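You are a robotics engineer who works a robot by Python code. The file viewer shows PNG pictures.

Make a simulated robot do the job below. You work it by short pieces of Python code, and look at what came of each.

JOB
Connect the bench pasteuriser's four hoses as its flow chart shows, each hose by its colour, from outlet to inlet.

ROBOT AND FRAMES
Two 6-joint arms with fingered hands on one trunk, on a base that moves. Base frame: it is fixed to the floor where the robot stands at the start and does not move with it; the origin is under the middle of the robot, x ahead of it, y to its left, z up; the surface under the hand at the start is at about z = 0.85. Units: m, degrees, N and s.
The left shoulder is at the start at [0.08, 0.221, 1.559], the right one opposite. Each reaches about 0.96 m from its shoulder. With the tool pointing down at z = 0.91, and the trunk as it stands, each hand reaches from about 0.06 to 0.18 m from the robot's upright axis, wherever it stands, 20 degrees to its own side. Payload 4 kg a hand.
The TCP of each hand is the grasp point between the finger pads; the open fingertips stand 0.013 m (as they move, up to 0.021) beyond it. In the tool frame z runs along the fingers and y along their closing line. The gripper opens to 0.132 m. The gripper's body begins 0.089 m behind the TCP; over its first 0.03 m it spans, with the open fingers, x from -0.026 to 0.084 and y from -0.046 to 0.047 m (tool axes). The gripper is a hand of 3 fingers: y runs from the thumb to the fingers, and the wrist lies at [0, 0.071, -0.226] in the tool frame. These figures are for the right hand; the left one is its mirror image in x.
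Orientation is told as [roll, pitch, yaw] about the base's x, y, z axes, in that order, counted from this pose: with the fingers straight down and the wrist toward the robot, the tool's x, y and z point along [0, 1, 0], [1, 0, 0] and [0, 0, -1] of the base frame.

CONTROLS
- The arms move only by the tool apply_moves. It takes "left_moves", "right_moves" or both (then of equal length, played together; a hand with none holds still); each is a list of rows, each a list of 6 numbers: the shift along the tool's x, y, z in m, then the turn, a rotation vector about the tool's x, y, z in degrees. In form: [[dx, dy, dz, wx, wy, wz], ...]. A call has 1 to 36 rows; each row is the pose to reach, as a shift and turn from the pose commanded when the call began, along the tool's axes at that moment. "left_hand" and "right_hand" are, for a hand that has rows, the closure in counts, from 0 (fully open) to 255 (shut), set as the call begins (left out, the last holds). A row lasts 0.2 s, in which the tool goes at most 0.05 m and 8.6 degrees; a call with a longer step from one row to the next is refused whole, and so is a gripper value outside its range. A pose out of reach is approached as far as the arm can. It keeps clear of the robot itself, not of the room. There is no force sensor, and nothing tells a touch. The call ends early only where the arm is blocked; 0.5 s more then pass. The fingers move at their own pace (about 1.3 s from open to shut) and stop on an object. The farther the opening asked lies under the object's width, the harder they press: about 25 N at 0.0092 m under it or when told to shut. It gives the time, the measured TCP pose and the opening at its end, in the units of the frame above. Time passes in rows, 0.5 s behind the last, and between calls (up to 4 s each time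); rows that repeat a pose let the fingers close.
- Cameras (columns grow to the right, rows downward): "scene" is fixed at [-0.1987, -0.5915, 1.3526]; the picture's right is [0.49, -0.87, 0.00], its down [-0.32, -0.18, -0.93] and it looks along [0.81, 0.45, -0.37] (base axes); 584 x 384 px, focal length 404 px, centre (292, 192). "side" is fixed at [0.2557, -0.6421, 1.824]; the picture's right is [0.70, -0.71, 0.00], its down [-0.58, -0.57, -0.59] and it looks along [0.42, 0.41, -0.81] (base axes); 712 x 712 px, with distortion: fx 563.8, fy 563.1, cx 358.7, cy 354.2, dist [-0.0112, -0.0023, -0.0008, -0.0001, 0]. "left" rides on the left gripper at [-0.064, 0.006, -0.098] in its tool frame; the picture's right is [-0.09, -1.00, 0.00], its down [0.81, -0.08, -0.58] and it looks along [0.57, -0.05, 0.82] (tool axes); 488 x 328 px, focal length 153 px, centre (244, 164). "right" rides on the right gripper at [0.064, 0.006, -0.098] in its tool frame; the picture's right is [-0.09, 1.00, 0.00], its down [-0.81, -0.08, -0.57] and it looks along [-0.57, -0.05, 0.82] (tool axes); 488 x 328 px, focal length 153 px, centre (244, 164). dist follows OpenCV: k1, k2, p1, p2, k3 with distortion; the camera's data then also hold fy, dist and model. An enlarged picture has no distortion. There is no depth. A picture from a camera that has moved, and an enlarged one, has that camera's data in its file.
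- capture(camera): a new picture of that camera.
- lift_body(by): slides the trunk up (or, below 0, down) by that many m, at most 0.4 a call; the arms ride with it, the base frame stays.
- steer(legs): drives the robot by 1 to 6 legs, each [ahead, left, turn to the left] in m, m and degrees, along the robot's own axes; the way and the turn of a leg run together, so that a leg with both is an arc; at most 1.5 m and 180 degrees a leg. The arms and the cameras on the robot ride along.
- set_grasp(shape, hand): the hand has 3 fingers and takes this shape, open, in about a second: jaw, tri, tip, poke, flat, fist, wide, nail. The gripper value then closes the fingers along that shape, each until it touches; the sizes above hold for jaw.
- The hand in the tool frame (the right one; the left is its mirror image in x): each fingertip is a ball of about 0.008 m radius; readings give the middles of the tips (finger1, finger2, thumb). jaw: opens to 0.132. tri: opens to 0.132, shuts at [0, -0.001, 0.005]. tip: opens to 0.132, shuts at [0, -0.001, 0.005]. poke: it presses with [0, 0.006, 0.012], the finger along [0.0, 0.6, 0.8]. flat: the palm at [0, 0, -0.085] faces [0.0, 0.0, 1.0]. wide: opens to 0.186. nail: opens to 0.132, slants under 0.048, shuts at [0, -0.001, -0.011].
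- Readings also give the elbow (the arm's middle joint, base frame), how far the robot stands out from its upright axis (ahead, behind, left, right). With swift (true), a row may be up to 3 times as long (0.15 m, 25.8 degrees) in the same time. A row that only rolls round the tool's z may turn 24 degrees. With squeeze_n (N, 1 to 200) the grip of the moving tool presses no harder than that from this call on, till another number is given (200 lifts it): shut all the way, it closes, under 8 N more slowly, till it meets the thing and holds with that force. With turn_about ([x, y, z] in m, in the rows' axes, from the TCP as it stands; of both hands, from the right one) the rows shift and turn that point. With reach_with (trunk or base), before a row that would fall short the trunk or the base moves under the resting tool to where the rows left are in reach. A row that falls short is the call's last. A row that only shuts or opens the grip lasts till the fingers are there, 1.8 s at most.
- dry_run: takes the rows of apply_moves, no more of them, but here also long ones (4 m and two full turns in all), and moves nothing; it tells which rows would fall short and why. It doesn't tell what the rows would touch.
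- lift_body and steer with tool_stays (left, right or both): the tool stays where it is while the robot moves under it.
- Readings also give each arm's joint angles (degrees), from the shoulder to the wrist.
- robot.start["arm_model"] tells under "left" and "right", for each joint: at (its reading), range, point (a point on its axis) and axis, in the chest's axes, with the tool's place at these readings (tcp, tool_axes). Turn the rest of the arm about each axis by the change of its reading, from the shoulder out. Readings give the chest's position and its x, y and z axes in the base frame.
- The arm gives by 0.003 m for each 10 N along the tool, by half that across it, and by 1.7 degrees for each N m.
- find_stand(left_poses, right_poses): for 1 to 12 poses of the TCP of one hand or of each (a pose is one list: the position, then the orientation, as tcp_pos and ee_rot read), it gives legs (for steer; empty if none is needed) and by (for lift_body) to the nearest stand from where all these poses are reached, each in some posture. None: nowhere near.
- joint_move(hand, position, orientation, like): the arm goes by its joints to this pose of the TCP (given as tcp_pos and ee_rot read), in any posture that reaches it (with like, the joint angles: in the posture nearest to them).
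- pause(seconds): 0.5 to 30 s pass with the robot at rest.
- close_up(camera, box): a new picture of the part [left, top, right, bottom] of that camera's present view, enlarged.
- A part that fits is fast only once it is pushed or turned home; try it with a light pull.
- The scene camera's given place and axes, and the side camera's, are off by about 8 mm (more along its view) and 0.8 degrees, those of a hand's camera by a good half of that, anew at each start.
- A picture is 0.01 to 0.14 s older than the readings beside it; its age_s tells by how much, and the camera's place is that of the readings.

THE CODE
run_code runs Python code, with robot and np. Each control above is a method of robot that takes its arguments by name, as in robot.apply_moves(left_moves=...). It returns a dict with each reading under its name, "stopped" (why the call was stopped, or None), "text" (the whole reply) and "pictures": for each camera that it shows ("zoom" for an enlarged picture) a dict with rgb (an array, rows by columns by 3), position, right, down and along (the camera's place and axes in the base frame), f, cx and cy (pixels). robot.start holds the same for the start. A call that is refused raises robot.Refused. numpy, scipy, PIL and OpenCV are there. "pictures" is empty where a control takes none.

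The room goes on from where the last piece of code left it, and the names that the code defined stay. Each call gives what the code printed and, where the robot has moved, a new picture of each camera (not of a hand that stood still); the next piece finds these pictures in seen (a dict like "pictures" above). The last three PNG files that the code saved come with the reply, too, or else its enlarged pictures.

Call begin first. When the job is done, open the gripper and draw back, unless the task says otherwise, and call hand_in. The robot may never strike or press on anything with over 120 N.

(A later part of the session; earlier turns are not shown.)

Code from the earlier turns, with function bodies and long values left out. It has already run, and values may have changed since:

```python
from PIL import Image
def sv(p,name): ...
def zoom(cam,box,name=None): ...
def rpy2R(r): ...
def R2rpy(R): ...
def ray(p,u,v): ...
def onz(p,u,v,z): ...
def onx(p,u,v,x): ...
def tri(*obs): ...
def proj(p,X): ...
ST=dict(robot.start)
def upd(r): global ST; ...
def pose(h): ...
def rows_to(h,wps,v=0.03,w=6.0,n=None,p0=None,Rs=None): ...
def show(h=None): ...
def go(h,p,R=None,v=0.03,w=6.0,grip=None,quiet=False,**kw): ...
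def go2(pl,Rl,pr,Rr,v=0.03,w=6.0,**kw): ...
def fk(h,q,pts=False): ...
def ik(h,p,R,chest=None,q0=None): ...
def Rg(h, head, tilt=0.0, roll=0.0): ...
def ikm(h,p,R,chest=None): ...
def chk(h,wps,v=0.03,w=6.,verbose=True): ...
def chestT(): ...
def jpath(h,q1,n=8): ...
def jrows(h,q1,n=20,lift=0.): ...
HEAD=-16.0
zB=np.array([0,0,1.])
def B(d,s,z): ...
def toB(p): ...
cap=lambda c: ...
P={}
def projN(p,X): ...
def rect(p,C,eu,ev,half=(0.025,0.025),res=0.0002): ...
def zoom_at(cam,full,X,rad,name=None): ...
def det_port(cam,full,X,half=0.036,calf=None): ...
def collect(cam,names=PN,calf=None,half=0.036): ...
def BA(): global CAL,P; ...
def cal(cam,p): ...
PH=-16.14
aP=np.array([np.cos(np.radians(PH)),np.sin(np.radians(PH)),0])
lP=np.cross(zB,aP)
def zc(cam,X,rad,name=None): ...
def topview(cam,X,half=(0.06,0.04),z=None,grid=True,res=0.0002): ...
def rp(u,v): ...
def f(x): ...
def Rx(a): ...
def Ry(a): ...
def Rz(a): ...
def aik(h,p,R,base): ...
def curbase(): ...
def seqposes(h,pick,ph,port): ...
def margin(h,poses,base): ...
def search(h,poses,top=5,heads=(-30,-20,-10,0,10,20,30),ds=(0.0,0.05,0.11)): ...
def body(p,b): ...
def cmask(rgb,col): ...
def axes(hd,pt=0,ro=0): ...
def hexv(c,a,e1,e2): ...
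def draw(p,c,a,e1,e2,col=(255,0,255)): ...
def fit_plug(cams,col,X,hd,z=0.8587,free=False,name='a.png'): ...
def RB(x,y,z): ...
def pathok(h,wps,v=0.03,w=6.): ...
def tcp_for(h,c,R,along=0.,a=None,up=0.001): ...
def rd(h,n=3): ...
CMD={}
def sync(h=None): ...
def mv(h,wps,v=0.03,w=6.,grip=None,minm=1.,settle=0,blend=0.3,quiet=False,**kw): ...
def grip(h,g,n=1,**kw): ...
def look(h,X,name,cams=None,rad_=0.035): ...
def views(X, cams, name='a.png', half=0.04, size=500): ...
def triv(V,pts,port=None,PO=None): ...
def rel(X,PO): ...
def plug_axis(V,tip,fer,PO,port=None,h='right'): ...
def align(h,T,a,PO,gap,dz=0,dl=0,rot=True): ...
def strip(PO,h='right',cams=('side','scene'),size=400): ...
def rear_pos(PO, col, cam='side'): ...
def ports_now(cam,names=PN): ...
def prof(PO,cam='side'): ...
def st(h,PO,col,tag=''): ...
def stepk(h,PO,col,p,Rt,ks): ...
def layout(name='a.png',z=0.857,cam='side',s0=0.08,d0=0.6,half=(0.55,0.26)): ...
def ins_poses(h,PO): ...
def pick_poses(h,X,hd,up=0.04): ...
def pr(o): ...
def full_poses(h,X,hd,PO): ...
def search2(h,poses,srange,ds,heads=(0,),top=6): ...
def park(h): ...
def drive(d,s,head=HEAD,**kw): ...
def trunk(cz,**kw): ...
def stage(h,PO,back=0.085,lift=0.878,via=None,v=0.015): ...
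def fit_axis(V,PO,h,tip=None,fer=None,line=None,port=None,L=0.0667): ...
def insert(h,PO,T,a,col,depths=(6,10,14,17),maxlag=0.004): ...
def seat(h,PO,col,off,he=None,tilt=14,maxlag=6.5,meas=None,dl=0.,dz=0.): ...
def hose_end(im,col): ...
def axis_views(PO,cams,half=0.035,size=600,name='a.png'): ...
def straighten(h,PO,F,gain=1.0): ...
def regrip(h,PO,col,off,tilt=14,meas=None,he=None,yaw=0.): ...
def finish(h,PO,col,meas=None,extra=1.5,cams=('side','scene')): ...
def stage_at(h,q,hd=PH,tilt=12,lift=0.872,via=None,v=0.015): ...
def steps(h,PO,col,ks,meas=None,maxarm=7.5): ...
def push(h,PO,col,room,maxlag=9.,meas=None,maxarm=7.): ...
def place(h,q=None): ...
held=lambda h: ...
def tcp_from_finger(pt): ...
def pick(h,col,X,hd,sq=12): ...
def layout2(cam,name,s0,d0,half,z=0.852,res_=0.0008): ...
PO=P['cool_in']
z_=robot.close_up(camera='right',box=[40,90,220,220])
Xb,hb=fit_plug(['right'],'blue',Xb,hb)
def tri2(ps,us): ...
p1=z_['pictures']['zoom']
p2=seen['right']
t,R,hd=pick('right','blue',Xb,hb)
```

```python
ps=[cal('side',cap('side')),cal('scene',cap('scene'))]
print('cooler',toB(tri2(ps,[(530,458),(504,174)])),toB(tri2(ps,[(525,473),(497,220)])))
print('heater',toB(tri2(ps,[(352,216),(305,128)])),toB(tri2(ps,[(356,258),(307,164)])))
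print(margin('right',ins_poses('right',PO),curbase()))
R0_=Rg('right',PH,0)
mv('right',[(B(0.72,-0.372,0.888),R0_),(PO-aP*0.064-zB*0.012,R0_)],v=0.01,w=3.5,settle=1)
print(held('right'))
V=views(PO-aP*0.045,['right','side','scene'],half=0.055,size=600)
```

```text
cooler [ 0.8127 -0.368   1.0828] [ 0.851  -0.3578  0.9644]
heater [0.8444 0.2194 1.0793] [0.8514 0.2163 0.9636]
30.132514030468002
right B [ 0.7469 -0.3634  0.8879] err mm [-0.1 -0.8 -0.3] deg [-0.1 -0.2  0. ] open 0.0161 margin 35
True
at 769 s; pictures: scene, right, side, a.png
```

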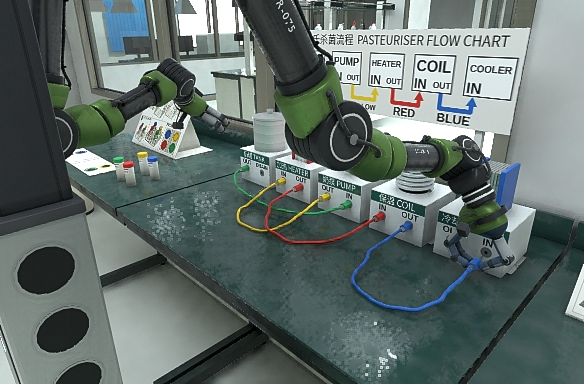

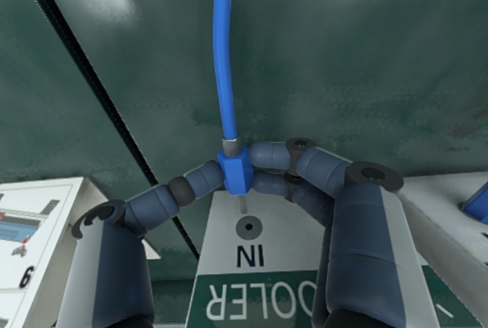

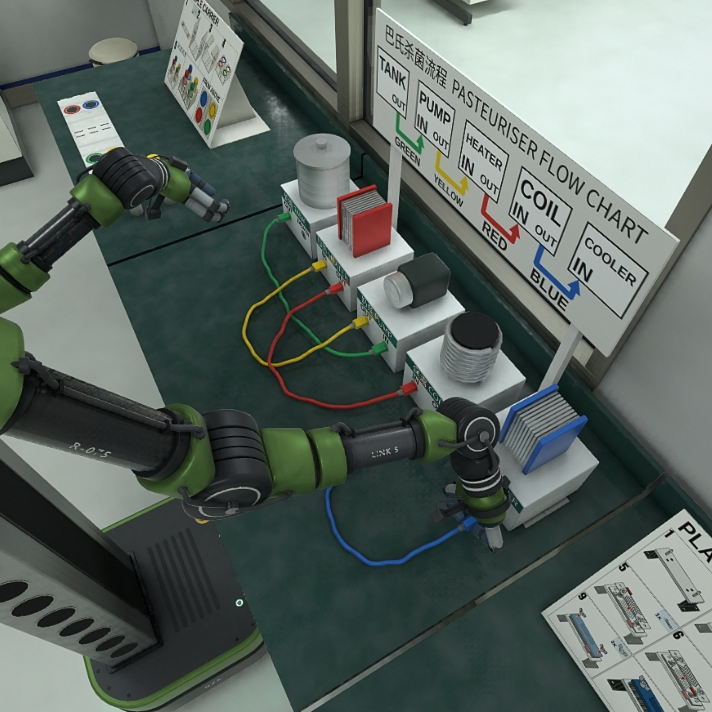

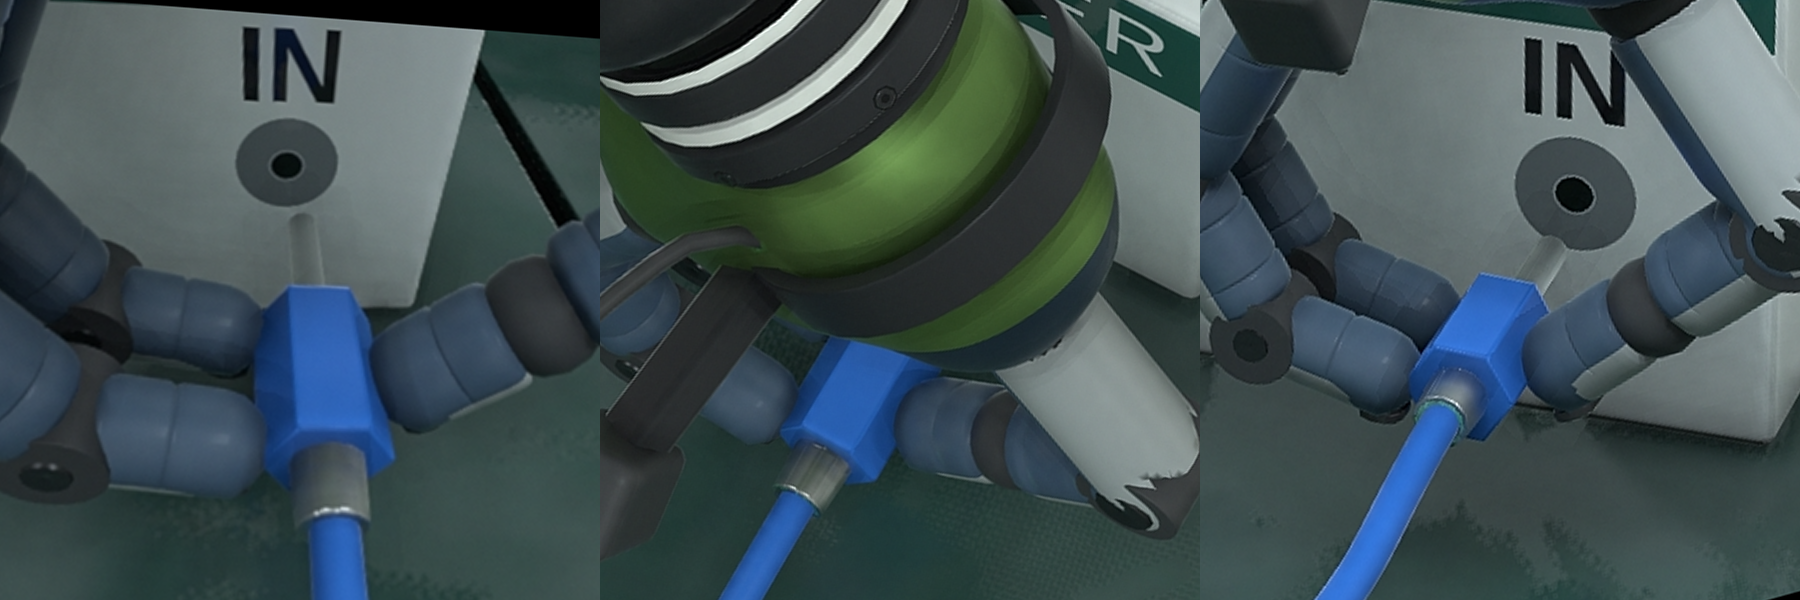

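```python
T,a=fit_axis(V,PO,'right',tip=[(303,218),None,(350,249)],fer=[(333,521),(199,497),(240,421)],port=[(287,165),None,(374,193)])
pt,Rt=align('right',T,a,PO,0.005); mv('right',[(pt-aP*0.005,Rt),(pt,Rt)],v=0.005,w=3,settle=1,blend=0)
V=views(PO-aP*0.035,['right','side','scene'],half=0.045,size=650)
```

```text
tip [-19.9  -2.1  -1.2] yaw,pitch [0.5 1.1] dL -0.1 res 0.57 tool [-0.0442 -0.0014 -0.0109] [-0.9998  0.0079 -0.0158]
right B [ 0.7617 -0.3613  0.8898] err mm [ 0.  -1.  -0.3] deg [-0.1  0.5  0. ] open 0.0161 margin 29
at 770 s; pictures: scene, right, side, a.png
```

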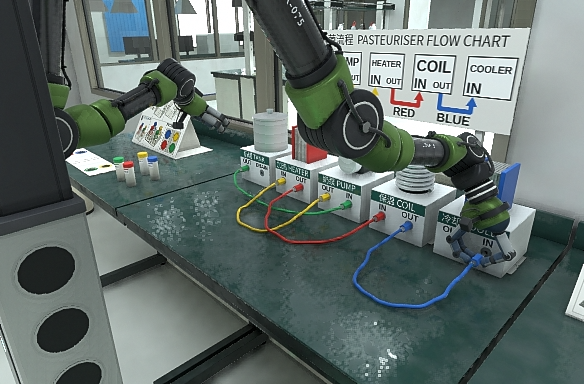

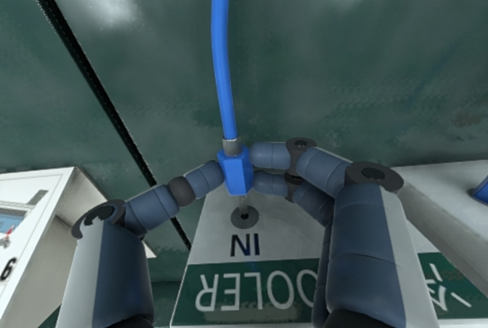

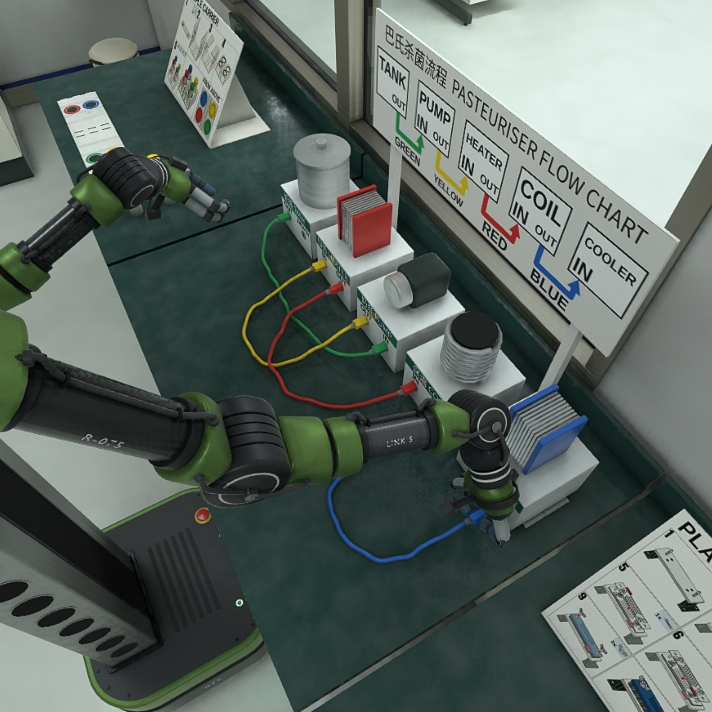

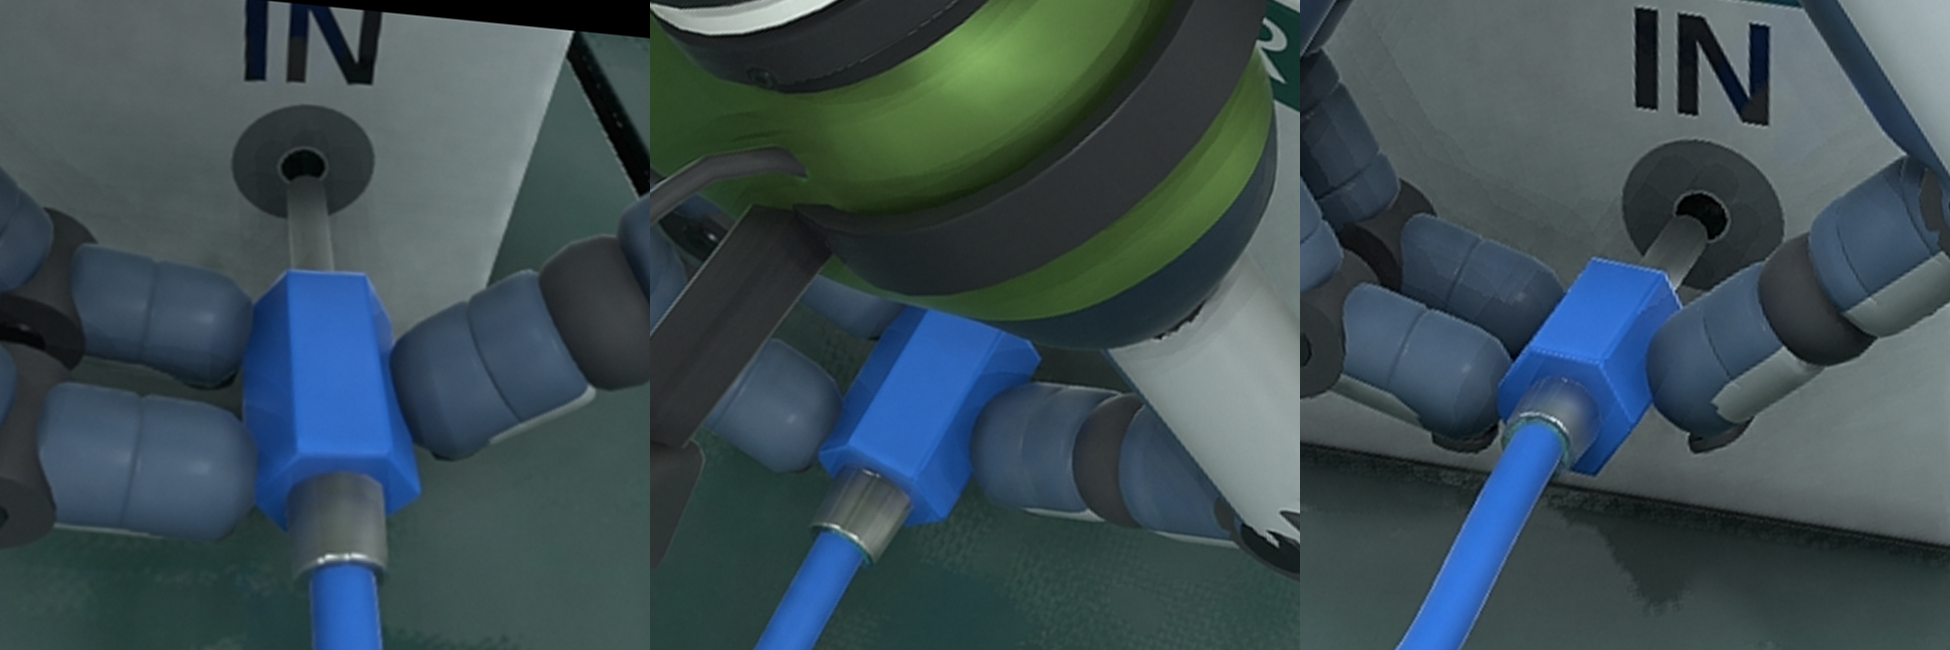

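```python
T,a=fit_axis(V,PO,'right',tip=[(307,186),None,(389,230)],fer=[(341,572),(193,545),(235,442)],line=[[(311,268)],None,None],port=[(303,165),None,(402,215)])
print(hose_end(prof(PO),'blue'),hose_end(prof(PO,'scene'),'blue'))
insert('right',PO,T,a,'blue',depths=(6,10,13,16))
print(hose_end(prof(PO),'blue'),hose_end(prof(PO,'scene'),'blue'))
```

```text
tip [-5.4  0.1  0.1] yaw,pitch [-0.3 -0.7] dL -0.1 res 0.88 tool [-0.0436 -0.0009 -0.0116] [-0.9999  0.0035 -0.0138]
(np.float64(-71.3), np.float64(-0.4)) (np.float64(-66.5), np.float64(-0.7))
depth 6 lag [-1.1 -0.2 -0.9] hose end (np.float64(-60.0), np.float64(-0.5))
depth 10 lag [-0.5 -0.7 -1.8] hose end (np.float64(-56.9), np.float64(0.2))
depth 13 lag [ 1.8 -0.4 -0.6] hose end (np.float64(-56.0), np.float64(0.2))
depth 16 lag [-0.1 -0.4 -0.7] hose end (np.float64(-51.5), np.float64(0.7))
(np.float64(-51.5), np.float64(0.8)) (np.float64(-47.2), np.float64(0.4))
at 774 s; pictures: scene, right, side, a.png
```

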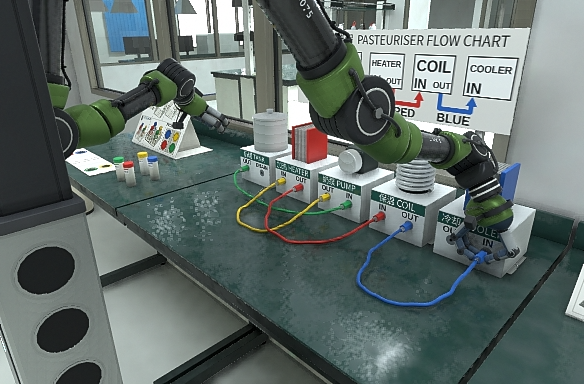

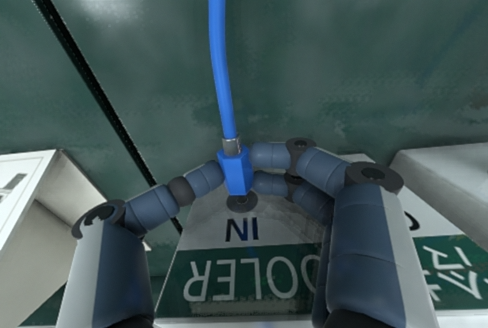

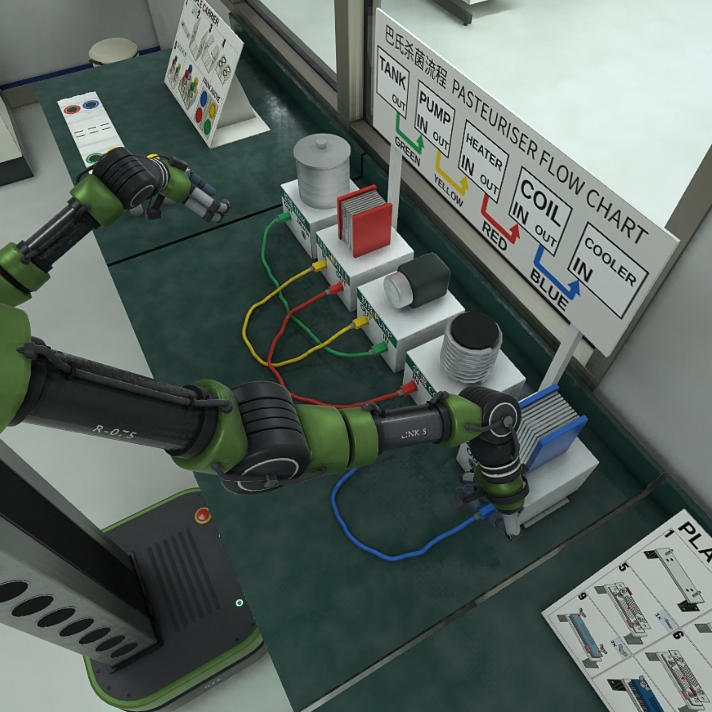

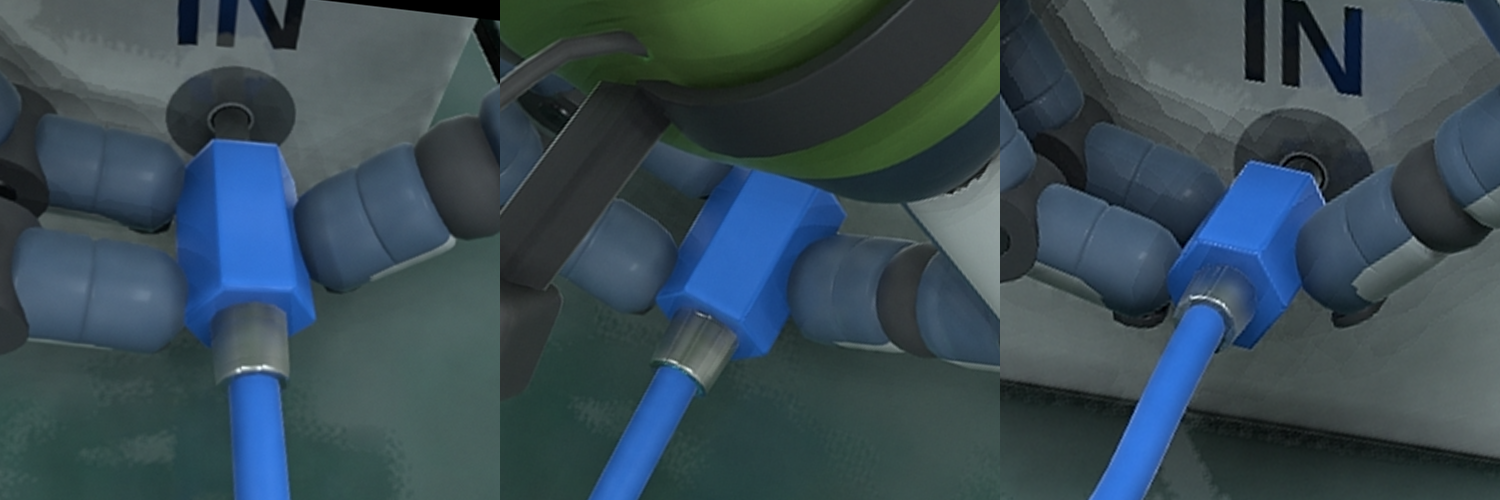

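```python
def msc():
    e=hose_end(prof(PO,'scene'),'blue');return (round(float(e[0])-4.4,1),float(e[1]))
steps('right',PO,'blue',[1.5,3],maxarm=5)
print(hose_end(prof(PO),'blue'),msc())
room=regrip('right',PO,'blue',-4,tilt=7,meas=msc);print('room',room,hose_end(prof(PO),'blue'))
e=msc()
if e[0]>-53: he=push('right',PO,'blue',room,meas=msc)
print(hose_end(prof(PO),'blue'))
V=axis_views(PO,['right','side','scene'])
```

```text
1.5 (np.float64(-50.3), np.float64(0.5)) [ 1.1 -0.1  1.2] 0.0163
3 (np.float64(-49.5), np.float64(0.2)) [ 0.7  1.9 -0.4] 0.0163
(np.float64(-49.5), np.float64(0.3)) (-50.7, 0.5)
grip 203 0.0261 [[0.0124, 0.0208, -0.011], [-0.0116, 0.0209, -0.0111], [-0.0009, -0.0221, -0.0125]]
right B [ 0.7805 -0.3641  0.8893] err mm [-0.2 -1.4  1. ] deg [0.1 0.1 0.1] open 0.0259 margin 32
grip 255 0.0163 [[0.0124, 0.0154, -0.0119], [-0.0123, 0.0158, -0.0113], [0.0007, -0.0146, -0.0136]]
he -50.7 now (-48.1, 0.6)
room 11.400000000000002 (np.float64(-48.7), np.float64(0.7))
start -48.1 lag0 0.4
1.5 hose end -48.4 0.6 lag 2.2 arm [ 1.8  0.2 -0.4] 0.0163
3.0 hose end -49.1 0.8 lag 4.4 arm [ 3.   0.1 -0.1] 0.0163
4.5 hose end -48.2 1.3 lag 5.0 arm [ 4.   1.4 -0.4] 0.0163
6.0 hose end -47.7 0.8 lag 6.0 arm [ 5.3  0.1 -0.1] 0.0163
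6.8 hose end -48.5 1.0 lag 7.6 arm [ 4.8 -0.5  0.2] 0.0163
7.6 hose end -48.1 1.0 lag 8.0 arm [5.5 1.  1.3] 0.0163
8.4 hose end -48.1 1.2 lag 8.8 arm [6.2 1.  1.3] 0.0163
9.2 hose end -48.0 1.1 lag 9.5 arm [6.8 1.  1.4] 0.0163
(np.float64(-47.2), np.float64(0.9))
at 784 s; pictures: scene, right, side, a.png
```

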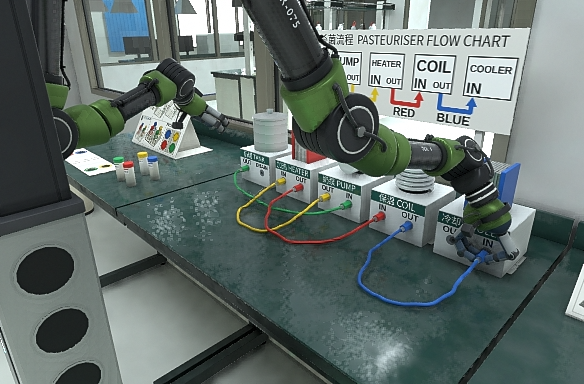

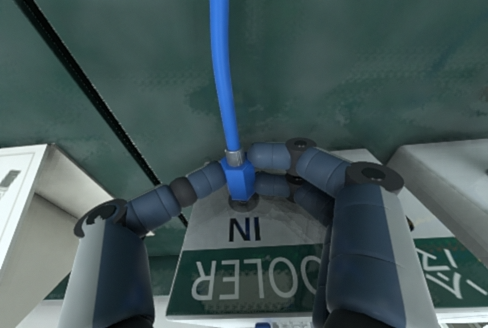

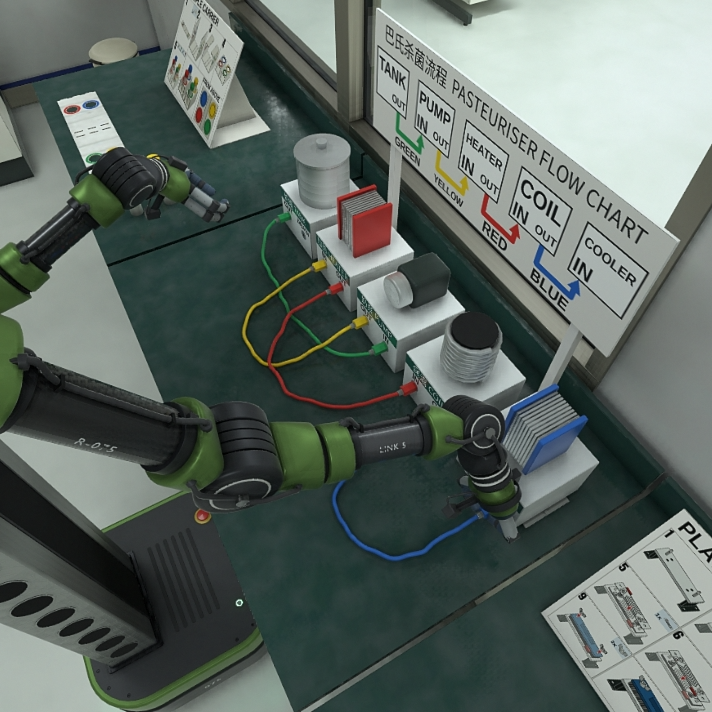

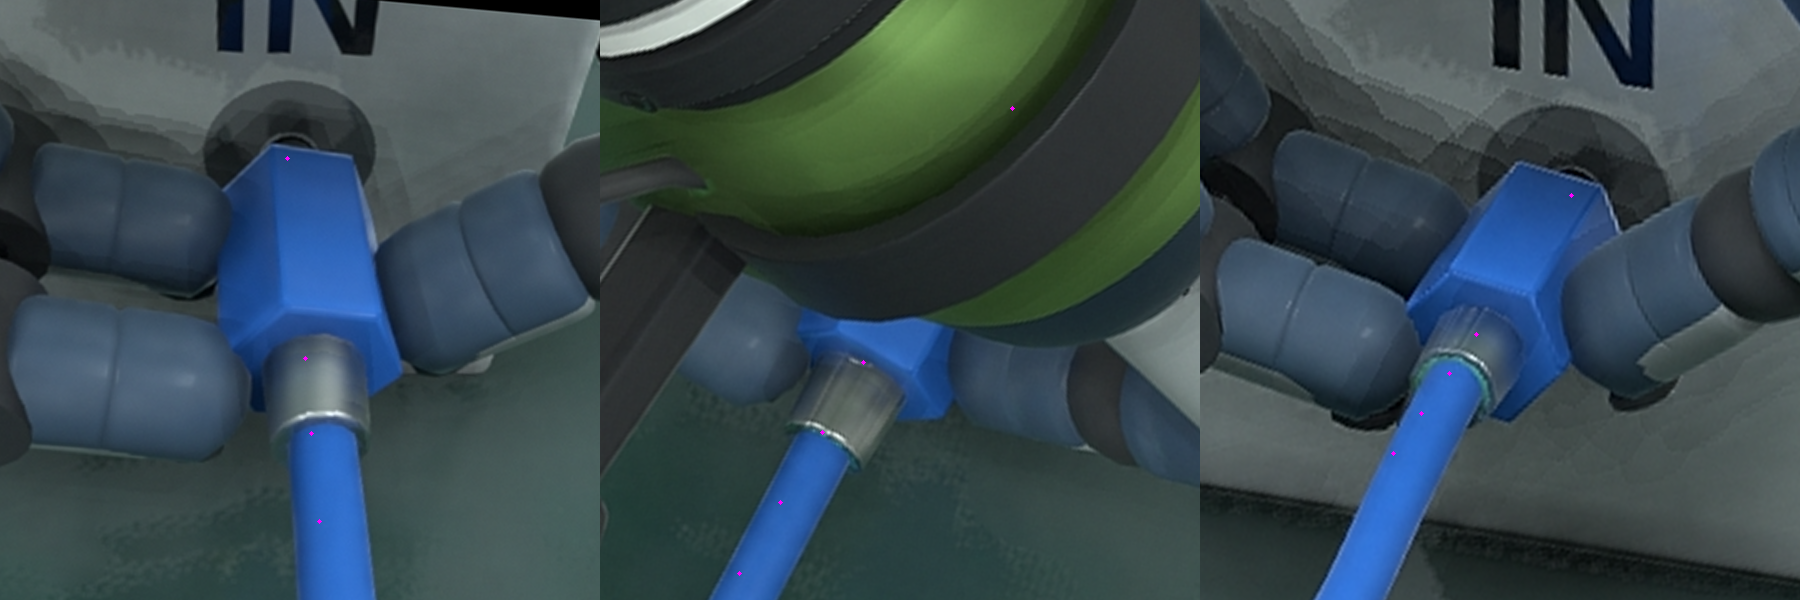

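```python
p,Rt=CMD['right'];mv('right',[(p+lP*0.0008,Rt)],v=0.002,settle=1,blend=0,quiet=True)
for i in range(8):
    p,Rt=CMD['right'];mv('right',[(p+aP*0.0008,Rt)],v=0.002,settle=1,blend=0,quiet=True)
    e=hose_end(prof(PO),'blue');arm=rel(CMD['right'][0],pose('right')[0]).round(1);th=(pose('right')[0]-PO)@aP*1000
    print(e,arm,round(th,1),ST['right_opening'])
    if arm[0]>8.2 or e[0]>-41.5: break
V=axis_views(PO,['right','side','scene'])
```

```text
(np.float64(-44.1), np.float64(-0.1)) [ 3.3 -0.5  1.4] -23.5 0.0163
(np.float64(-43.0), np.float64(0.2)) [ 3.7 -0.1  0.1] -23.1 0.0162
(np.float64(-42.7), np.float64(0.2)) [ 4.2 -0.   0.1] -22.9 0.0162
(np.float64(-41.5), np.float64(0.2)) [ 4.9 -0.2  1.7] -22.7 0.0162
(np.float64(-41.2), np.float64(-0.4)) [ 5.2 -0.4  1.8] -22.3 0.0162
at 787 s; pictures: scene, right, side, a.png
```

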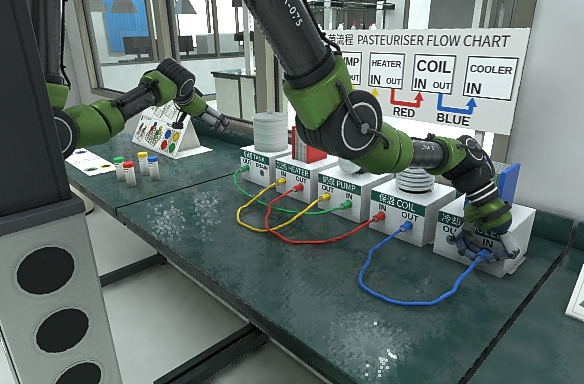

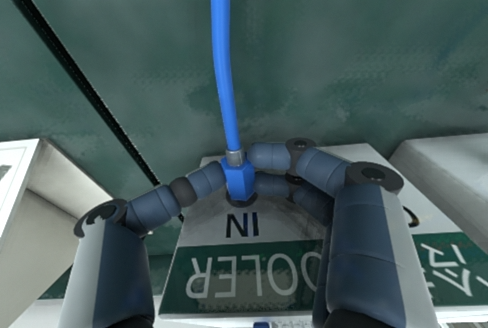

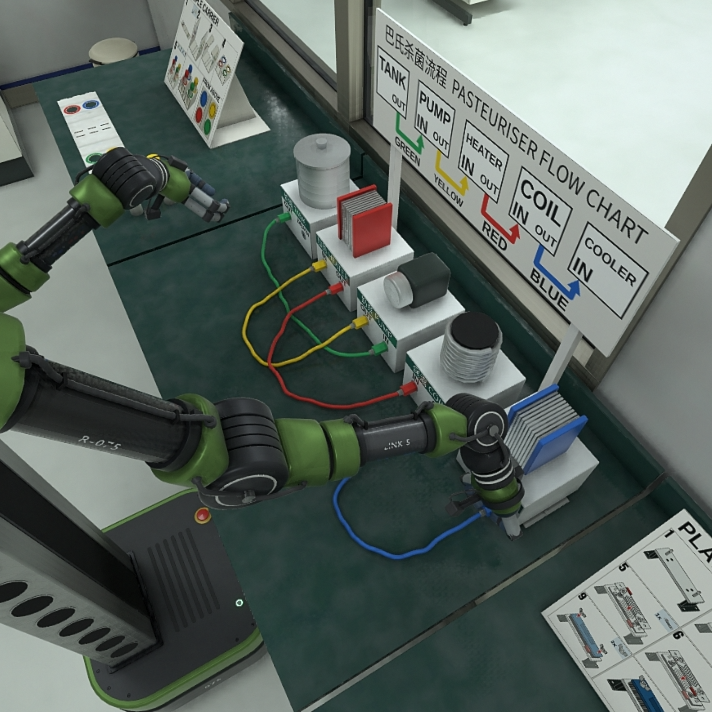

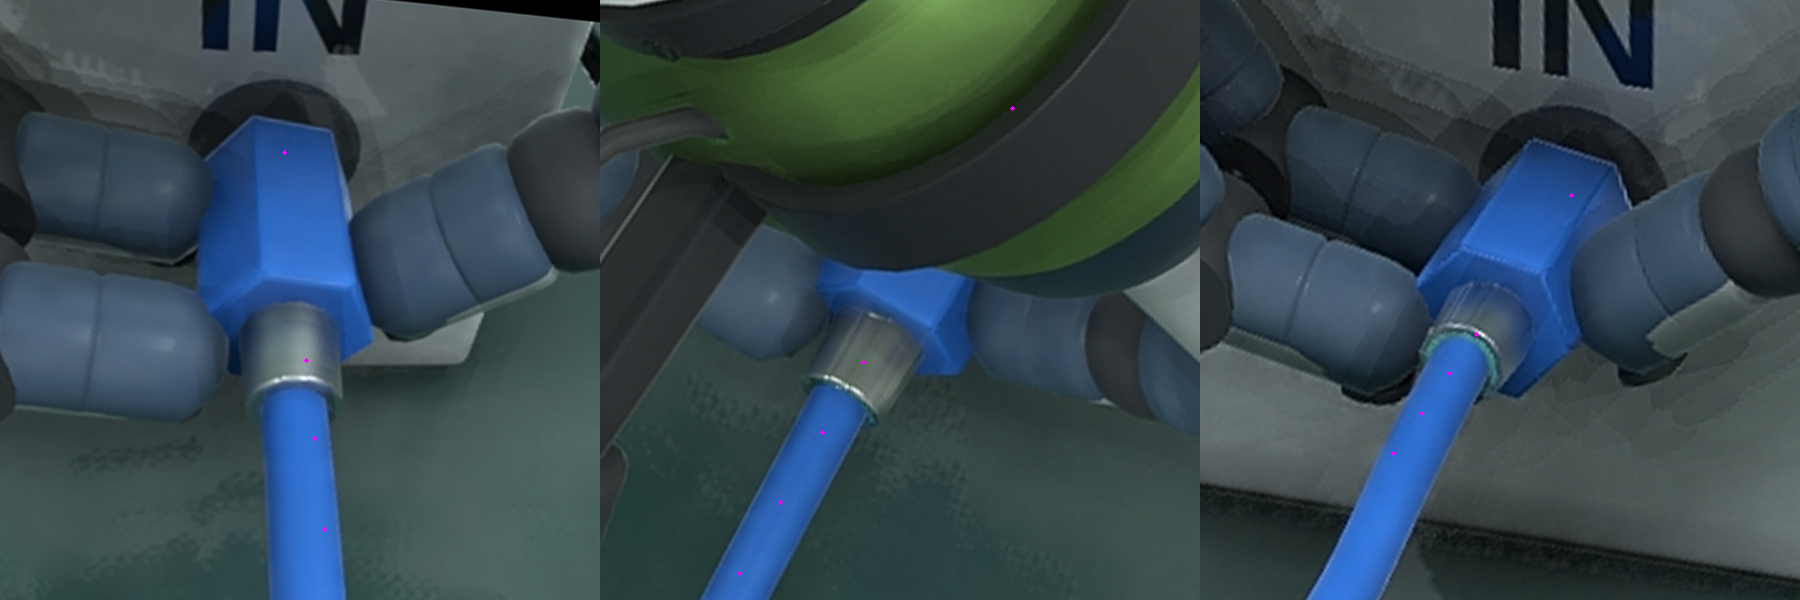

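```python
steps('right',PO,'blue',[0.8,1.6,2.2],maxarm=7)
room=regrip('right',PO,'blue',-8.5,tilt=10);print('room',room,msc())
e=hose_end(prof(PO),'blue')
if e and e[0]>-43:
    he=push('right',PO,'blue',room)
print(msc())
V=axis_views(PO,['right','side','scene'])
```

```text
0.8 (np.float64(-40.3), np.float64(1.0)) [3.9 0.1 0.9] 0.0162
1.6 (np.float64(-40.1), np.float64(0.2)) [4.5 0.2 0.9] 0.0162
2.2 (np.float64(-39.5), np.float64(0.4)) [4.4 0.9 0.7] 0.0162
grip 203 0.027 [[0.0119, 0.021, -0.0112], [-0.0122, 0.0206, -0.0107], [-0.0003, -0.0224, -0.0118]]
right B [ 0.787  -0.362   0.8894] err mm [-1.5  0.7  1.1] deg [-0.3  0.   0.1] open 0.0267 margin 33
grip 255 0.0136 [[0.0121, 0.0115, -0.0124], [-0.0123, 0.0158, -0.0108], [0.0003, -0.0142, -0.0129]]
he -39.1 now (np.float64(-38.8), np.float64(-1.4))
room 4.300000000000001 (-39.9, -1.0)
start -38.8 lag0 0.8
1.5 hose end -38.7 -1.1 lag 2.2 arm [ 2.2 -0.7 -0.1] 0.0136
3.0 hose end -38.8 -1.4 lag 3.8 arm [ 3.5 -0.6  0. ] 0.0136
4.5 hose end -38.8 -1.3 lag 5.3 arm [ 4.8 -0.6  0.1] 0.0136
6.0 hose end -37.2 -1.1 lag 5.2 arm [ 4.4 -0.3  0.7] 0.0137
(-38.2, -0.6)
at 797 s; pictures: scene, right, side, a.png
```

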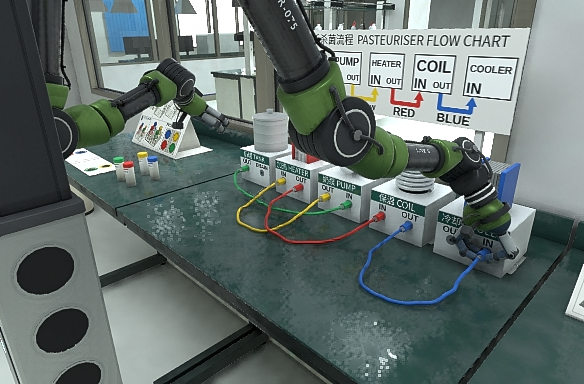

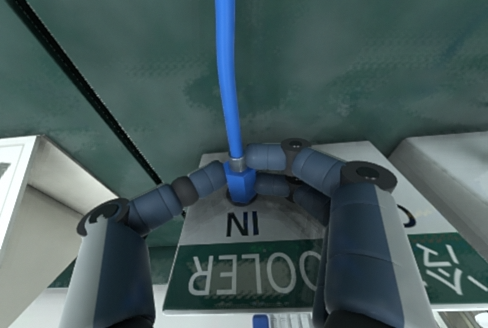

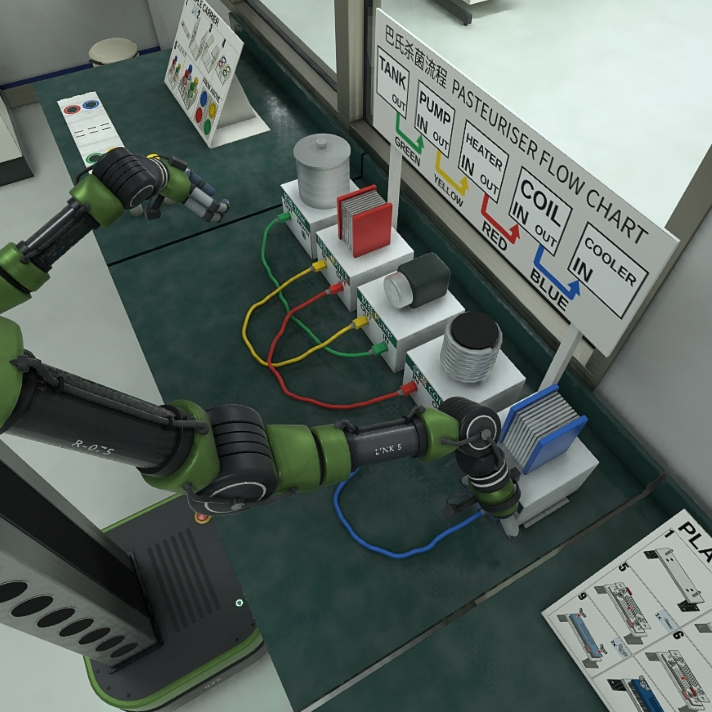

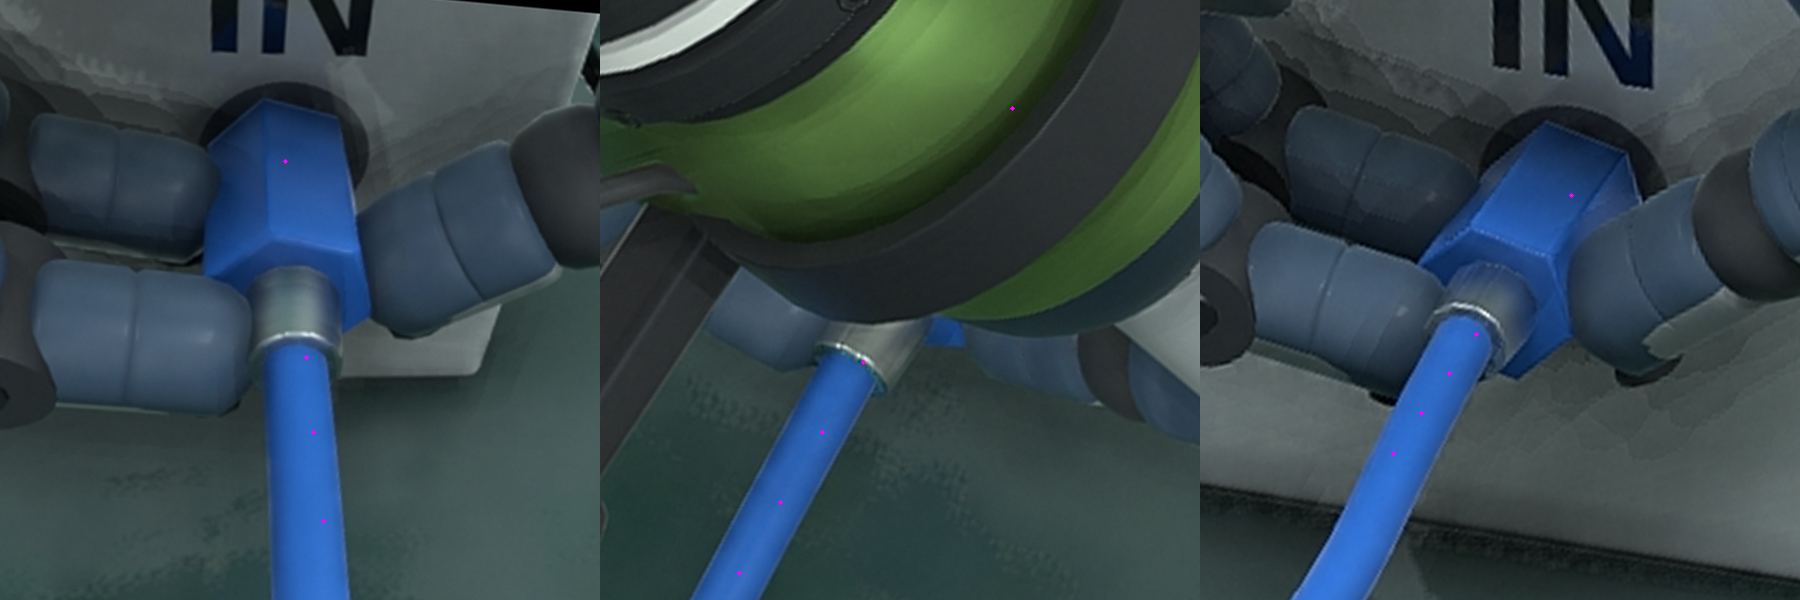

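```python
steps('right',PO,'blue',[0.8,1.6],maxarm=6.5)
finish('right',PO,'blue',extra=1.0)
```

```text
0.8 (np.float64(-36.6), np.float64(-1.3)) [4.6 0.2 0.2] 0.014
1.6 (np.float64(-36.5), np.float64(-1.2)) [5.2 0.3 0.3] 0.0141
1.0 (np.float64(-36.5), np.float64(-1.2)) [6.2 0.3 0.4]
-5.2 (np.float64(-36.4), np.float64(-1.0)) [0.3 0.3 0.1]
-6.4 (np.float64(-36.3), np.float64(-1.0)) [-0.1  0.8  0. ]
-3.2 (np.float64(-36.2), np.float64(-0.5)) [ 3.   0.9 -0.1]
-5.2 (np.float64(-36.2), np.float64(-0.9)) [ 1.   0.9 -0.2]
grip 198 0.0304 [[0.0118, 0.0231, -0.0108], [-0.0116, 0.022, -0.0112], [0.0007, -0.0243, -0.0117]]
right B [ 0.7297 -0.3617  0.9481] err mm [-1.1  0.9 -0.2] deg [-0.3  0.  -0.2] open 0.0304 margin 37
free (np.float64(-67.4), np.float64(2.2))
at 806 s; pictures: scene, right, side, a.png
```

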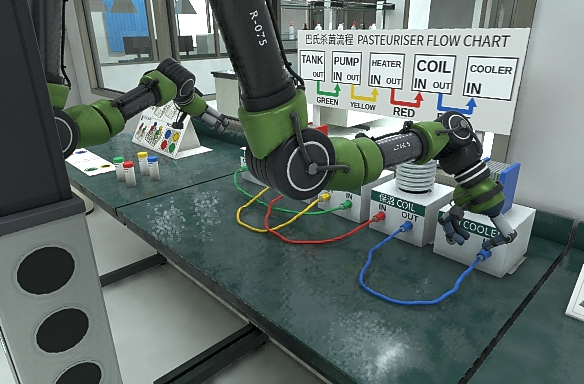

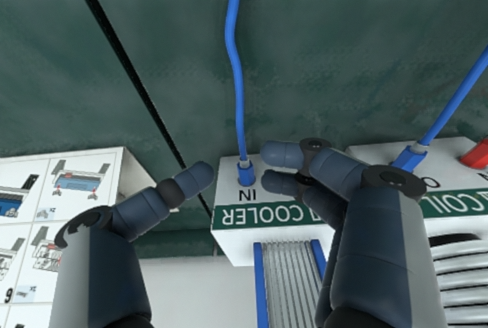

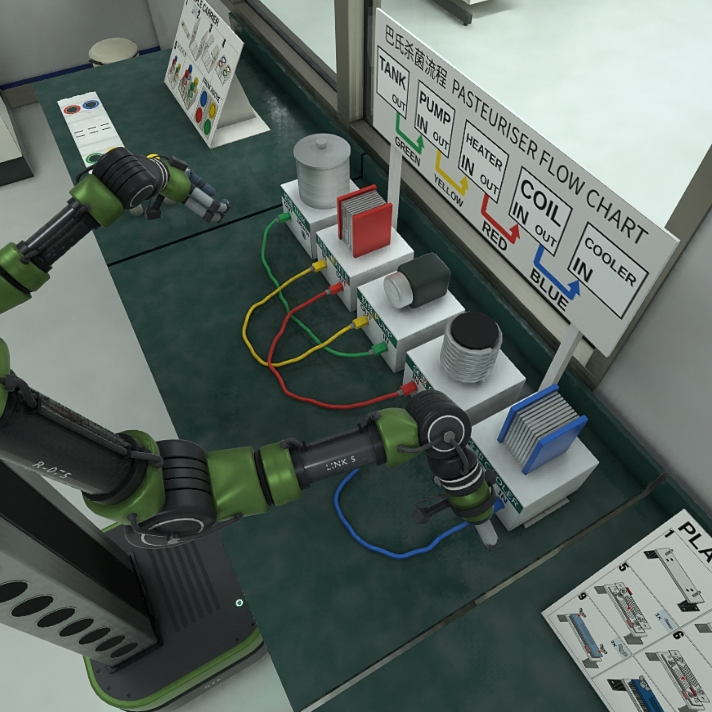

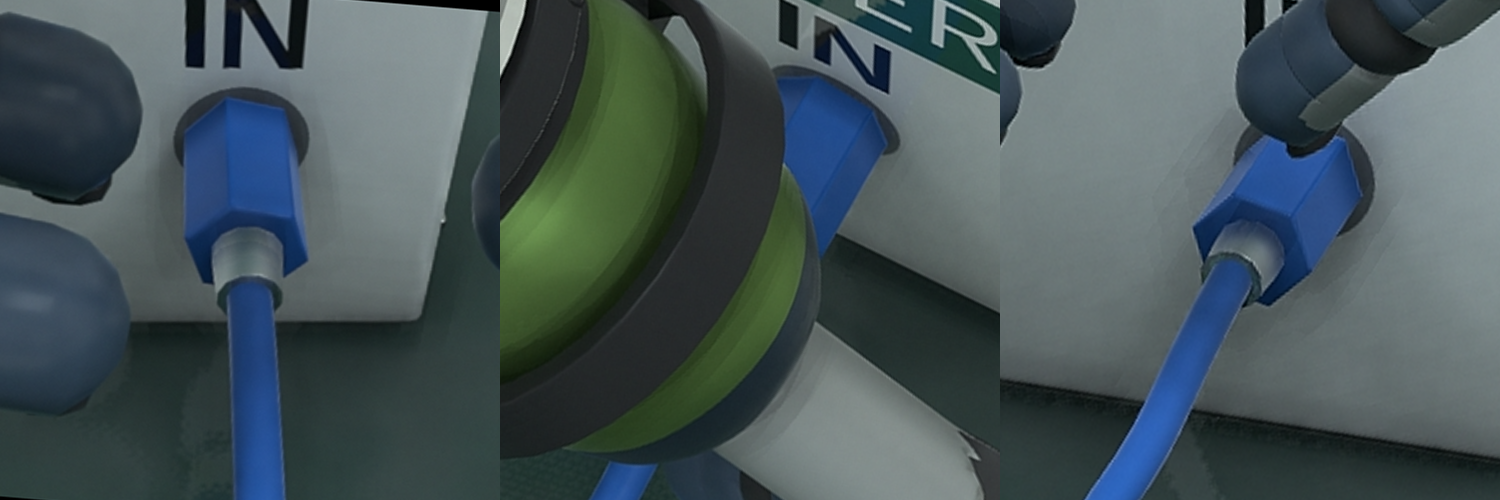

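```python
p,Rt=CMD['right']
mv('right',[(p+zB*0.07-aP*0.04,Rt)],v=0.03)
park('right')
drive(-0.05,0.10)
grip('right',0,2);grip('left',0,2)
upd(robot.pause(seconds=3))
print(toB(pose('right')[0]),toB(pose('left')[0]))
CON=[('tank_out','green'),('pump_in','green'),('pump_out','yellow'),('heat_in','yellow'),('heat_out','red'),('coil_in','red'),('coil_out','blue'),('cool_in','blue')]
ims=[]
for n,c in CON:
    print(n,c,hose_end(prof(P[n]),c))
    v=views(P[n]-aP*0.012+zB*0.01,['side','scene'],half=0.05,size=230,name=None);ims.append(np.vstack([x['rgb'] for x in v]))
Image.fromarray(np.hstack(ims)).save('a.png')
Image.fromarray(robot.close_up(camera='scene',box=[225,20,545,320])['pictures']['zoom']['rgb']).save('b.png')
layout('c.png',s0=0.05,d0=0.62,half=(0.58,0.27))
```

```text
right B [ 0.6905 -0.3621  1.0184] err mm [0.  0.1 0.1] deg [-0.2 -0.1 -0.1] open 0.0304 margin 28
right B [ 0.6315 -0.3297  1.087 ] err mm [-0.2 -0.1 -2.5] deg [ 0.1 -0.2 -0. ] open 0.0304 margin 18
base [-0.0477  0.0997  0.    ] -15.9
grip 0 0.1322 [[0.0114, 0.0734, 0.0044], [-0.012, 0.0738, 0.0055], [0.0004, -0.0745, 0.0051]]
grip 0 0.1321 [[-0.0119, 0.0738, 0.005], [0.0123, 0.0734, 0.0061], [-0.0004, -0.0746, 0.0041]]
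[ 0.4138 -0.2499  1.0889] [0.4106 0.4482 1.0917]
tank_out green (np.float64(-36.9), np.float64(0.3))
pump_in green (np.float64(-36.9), np.float64(-0.5))
pump_out yellow (np.float64(-36.6), np.float64(0.3))
heat_in yellow (np.float64(-36.8), np.float64(-0.0))
heat_out red (np.float64(-36.9), np.float64(0.1))
coil_in red (np.float64(-36.7), np.float64(-0.8))
coil_out blue (np.float64(-36.6), np.float64(-0.1))
cool_in blue (np.float64(-36.4), np.float64(0.2))
at 818 s; pictures: scene, right, left, side, a.png, b.png, c.png
```

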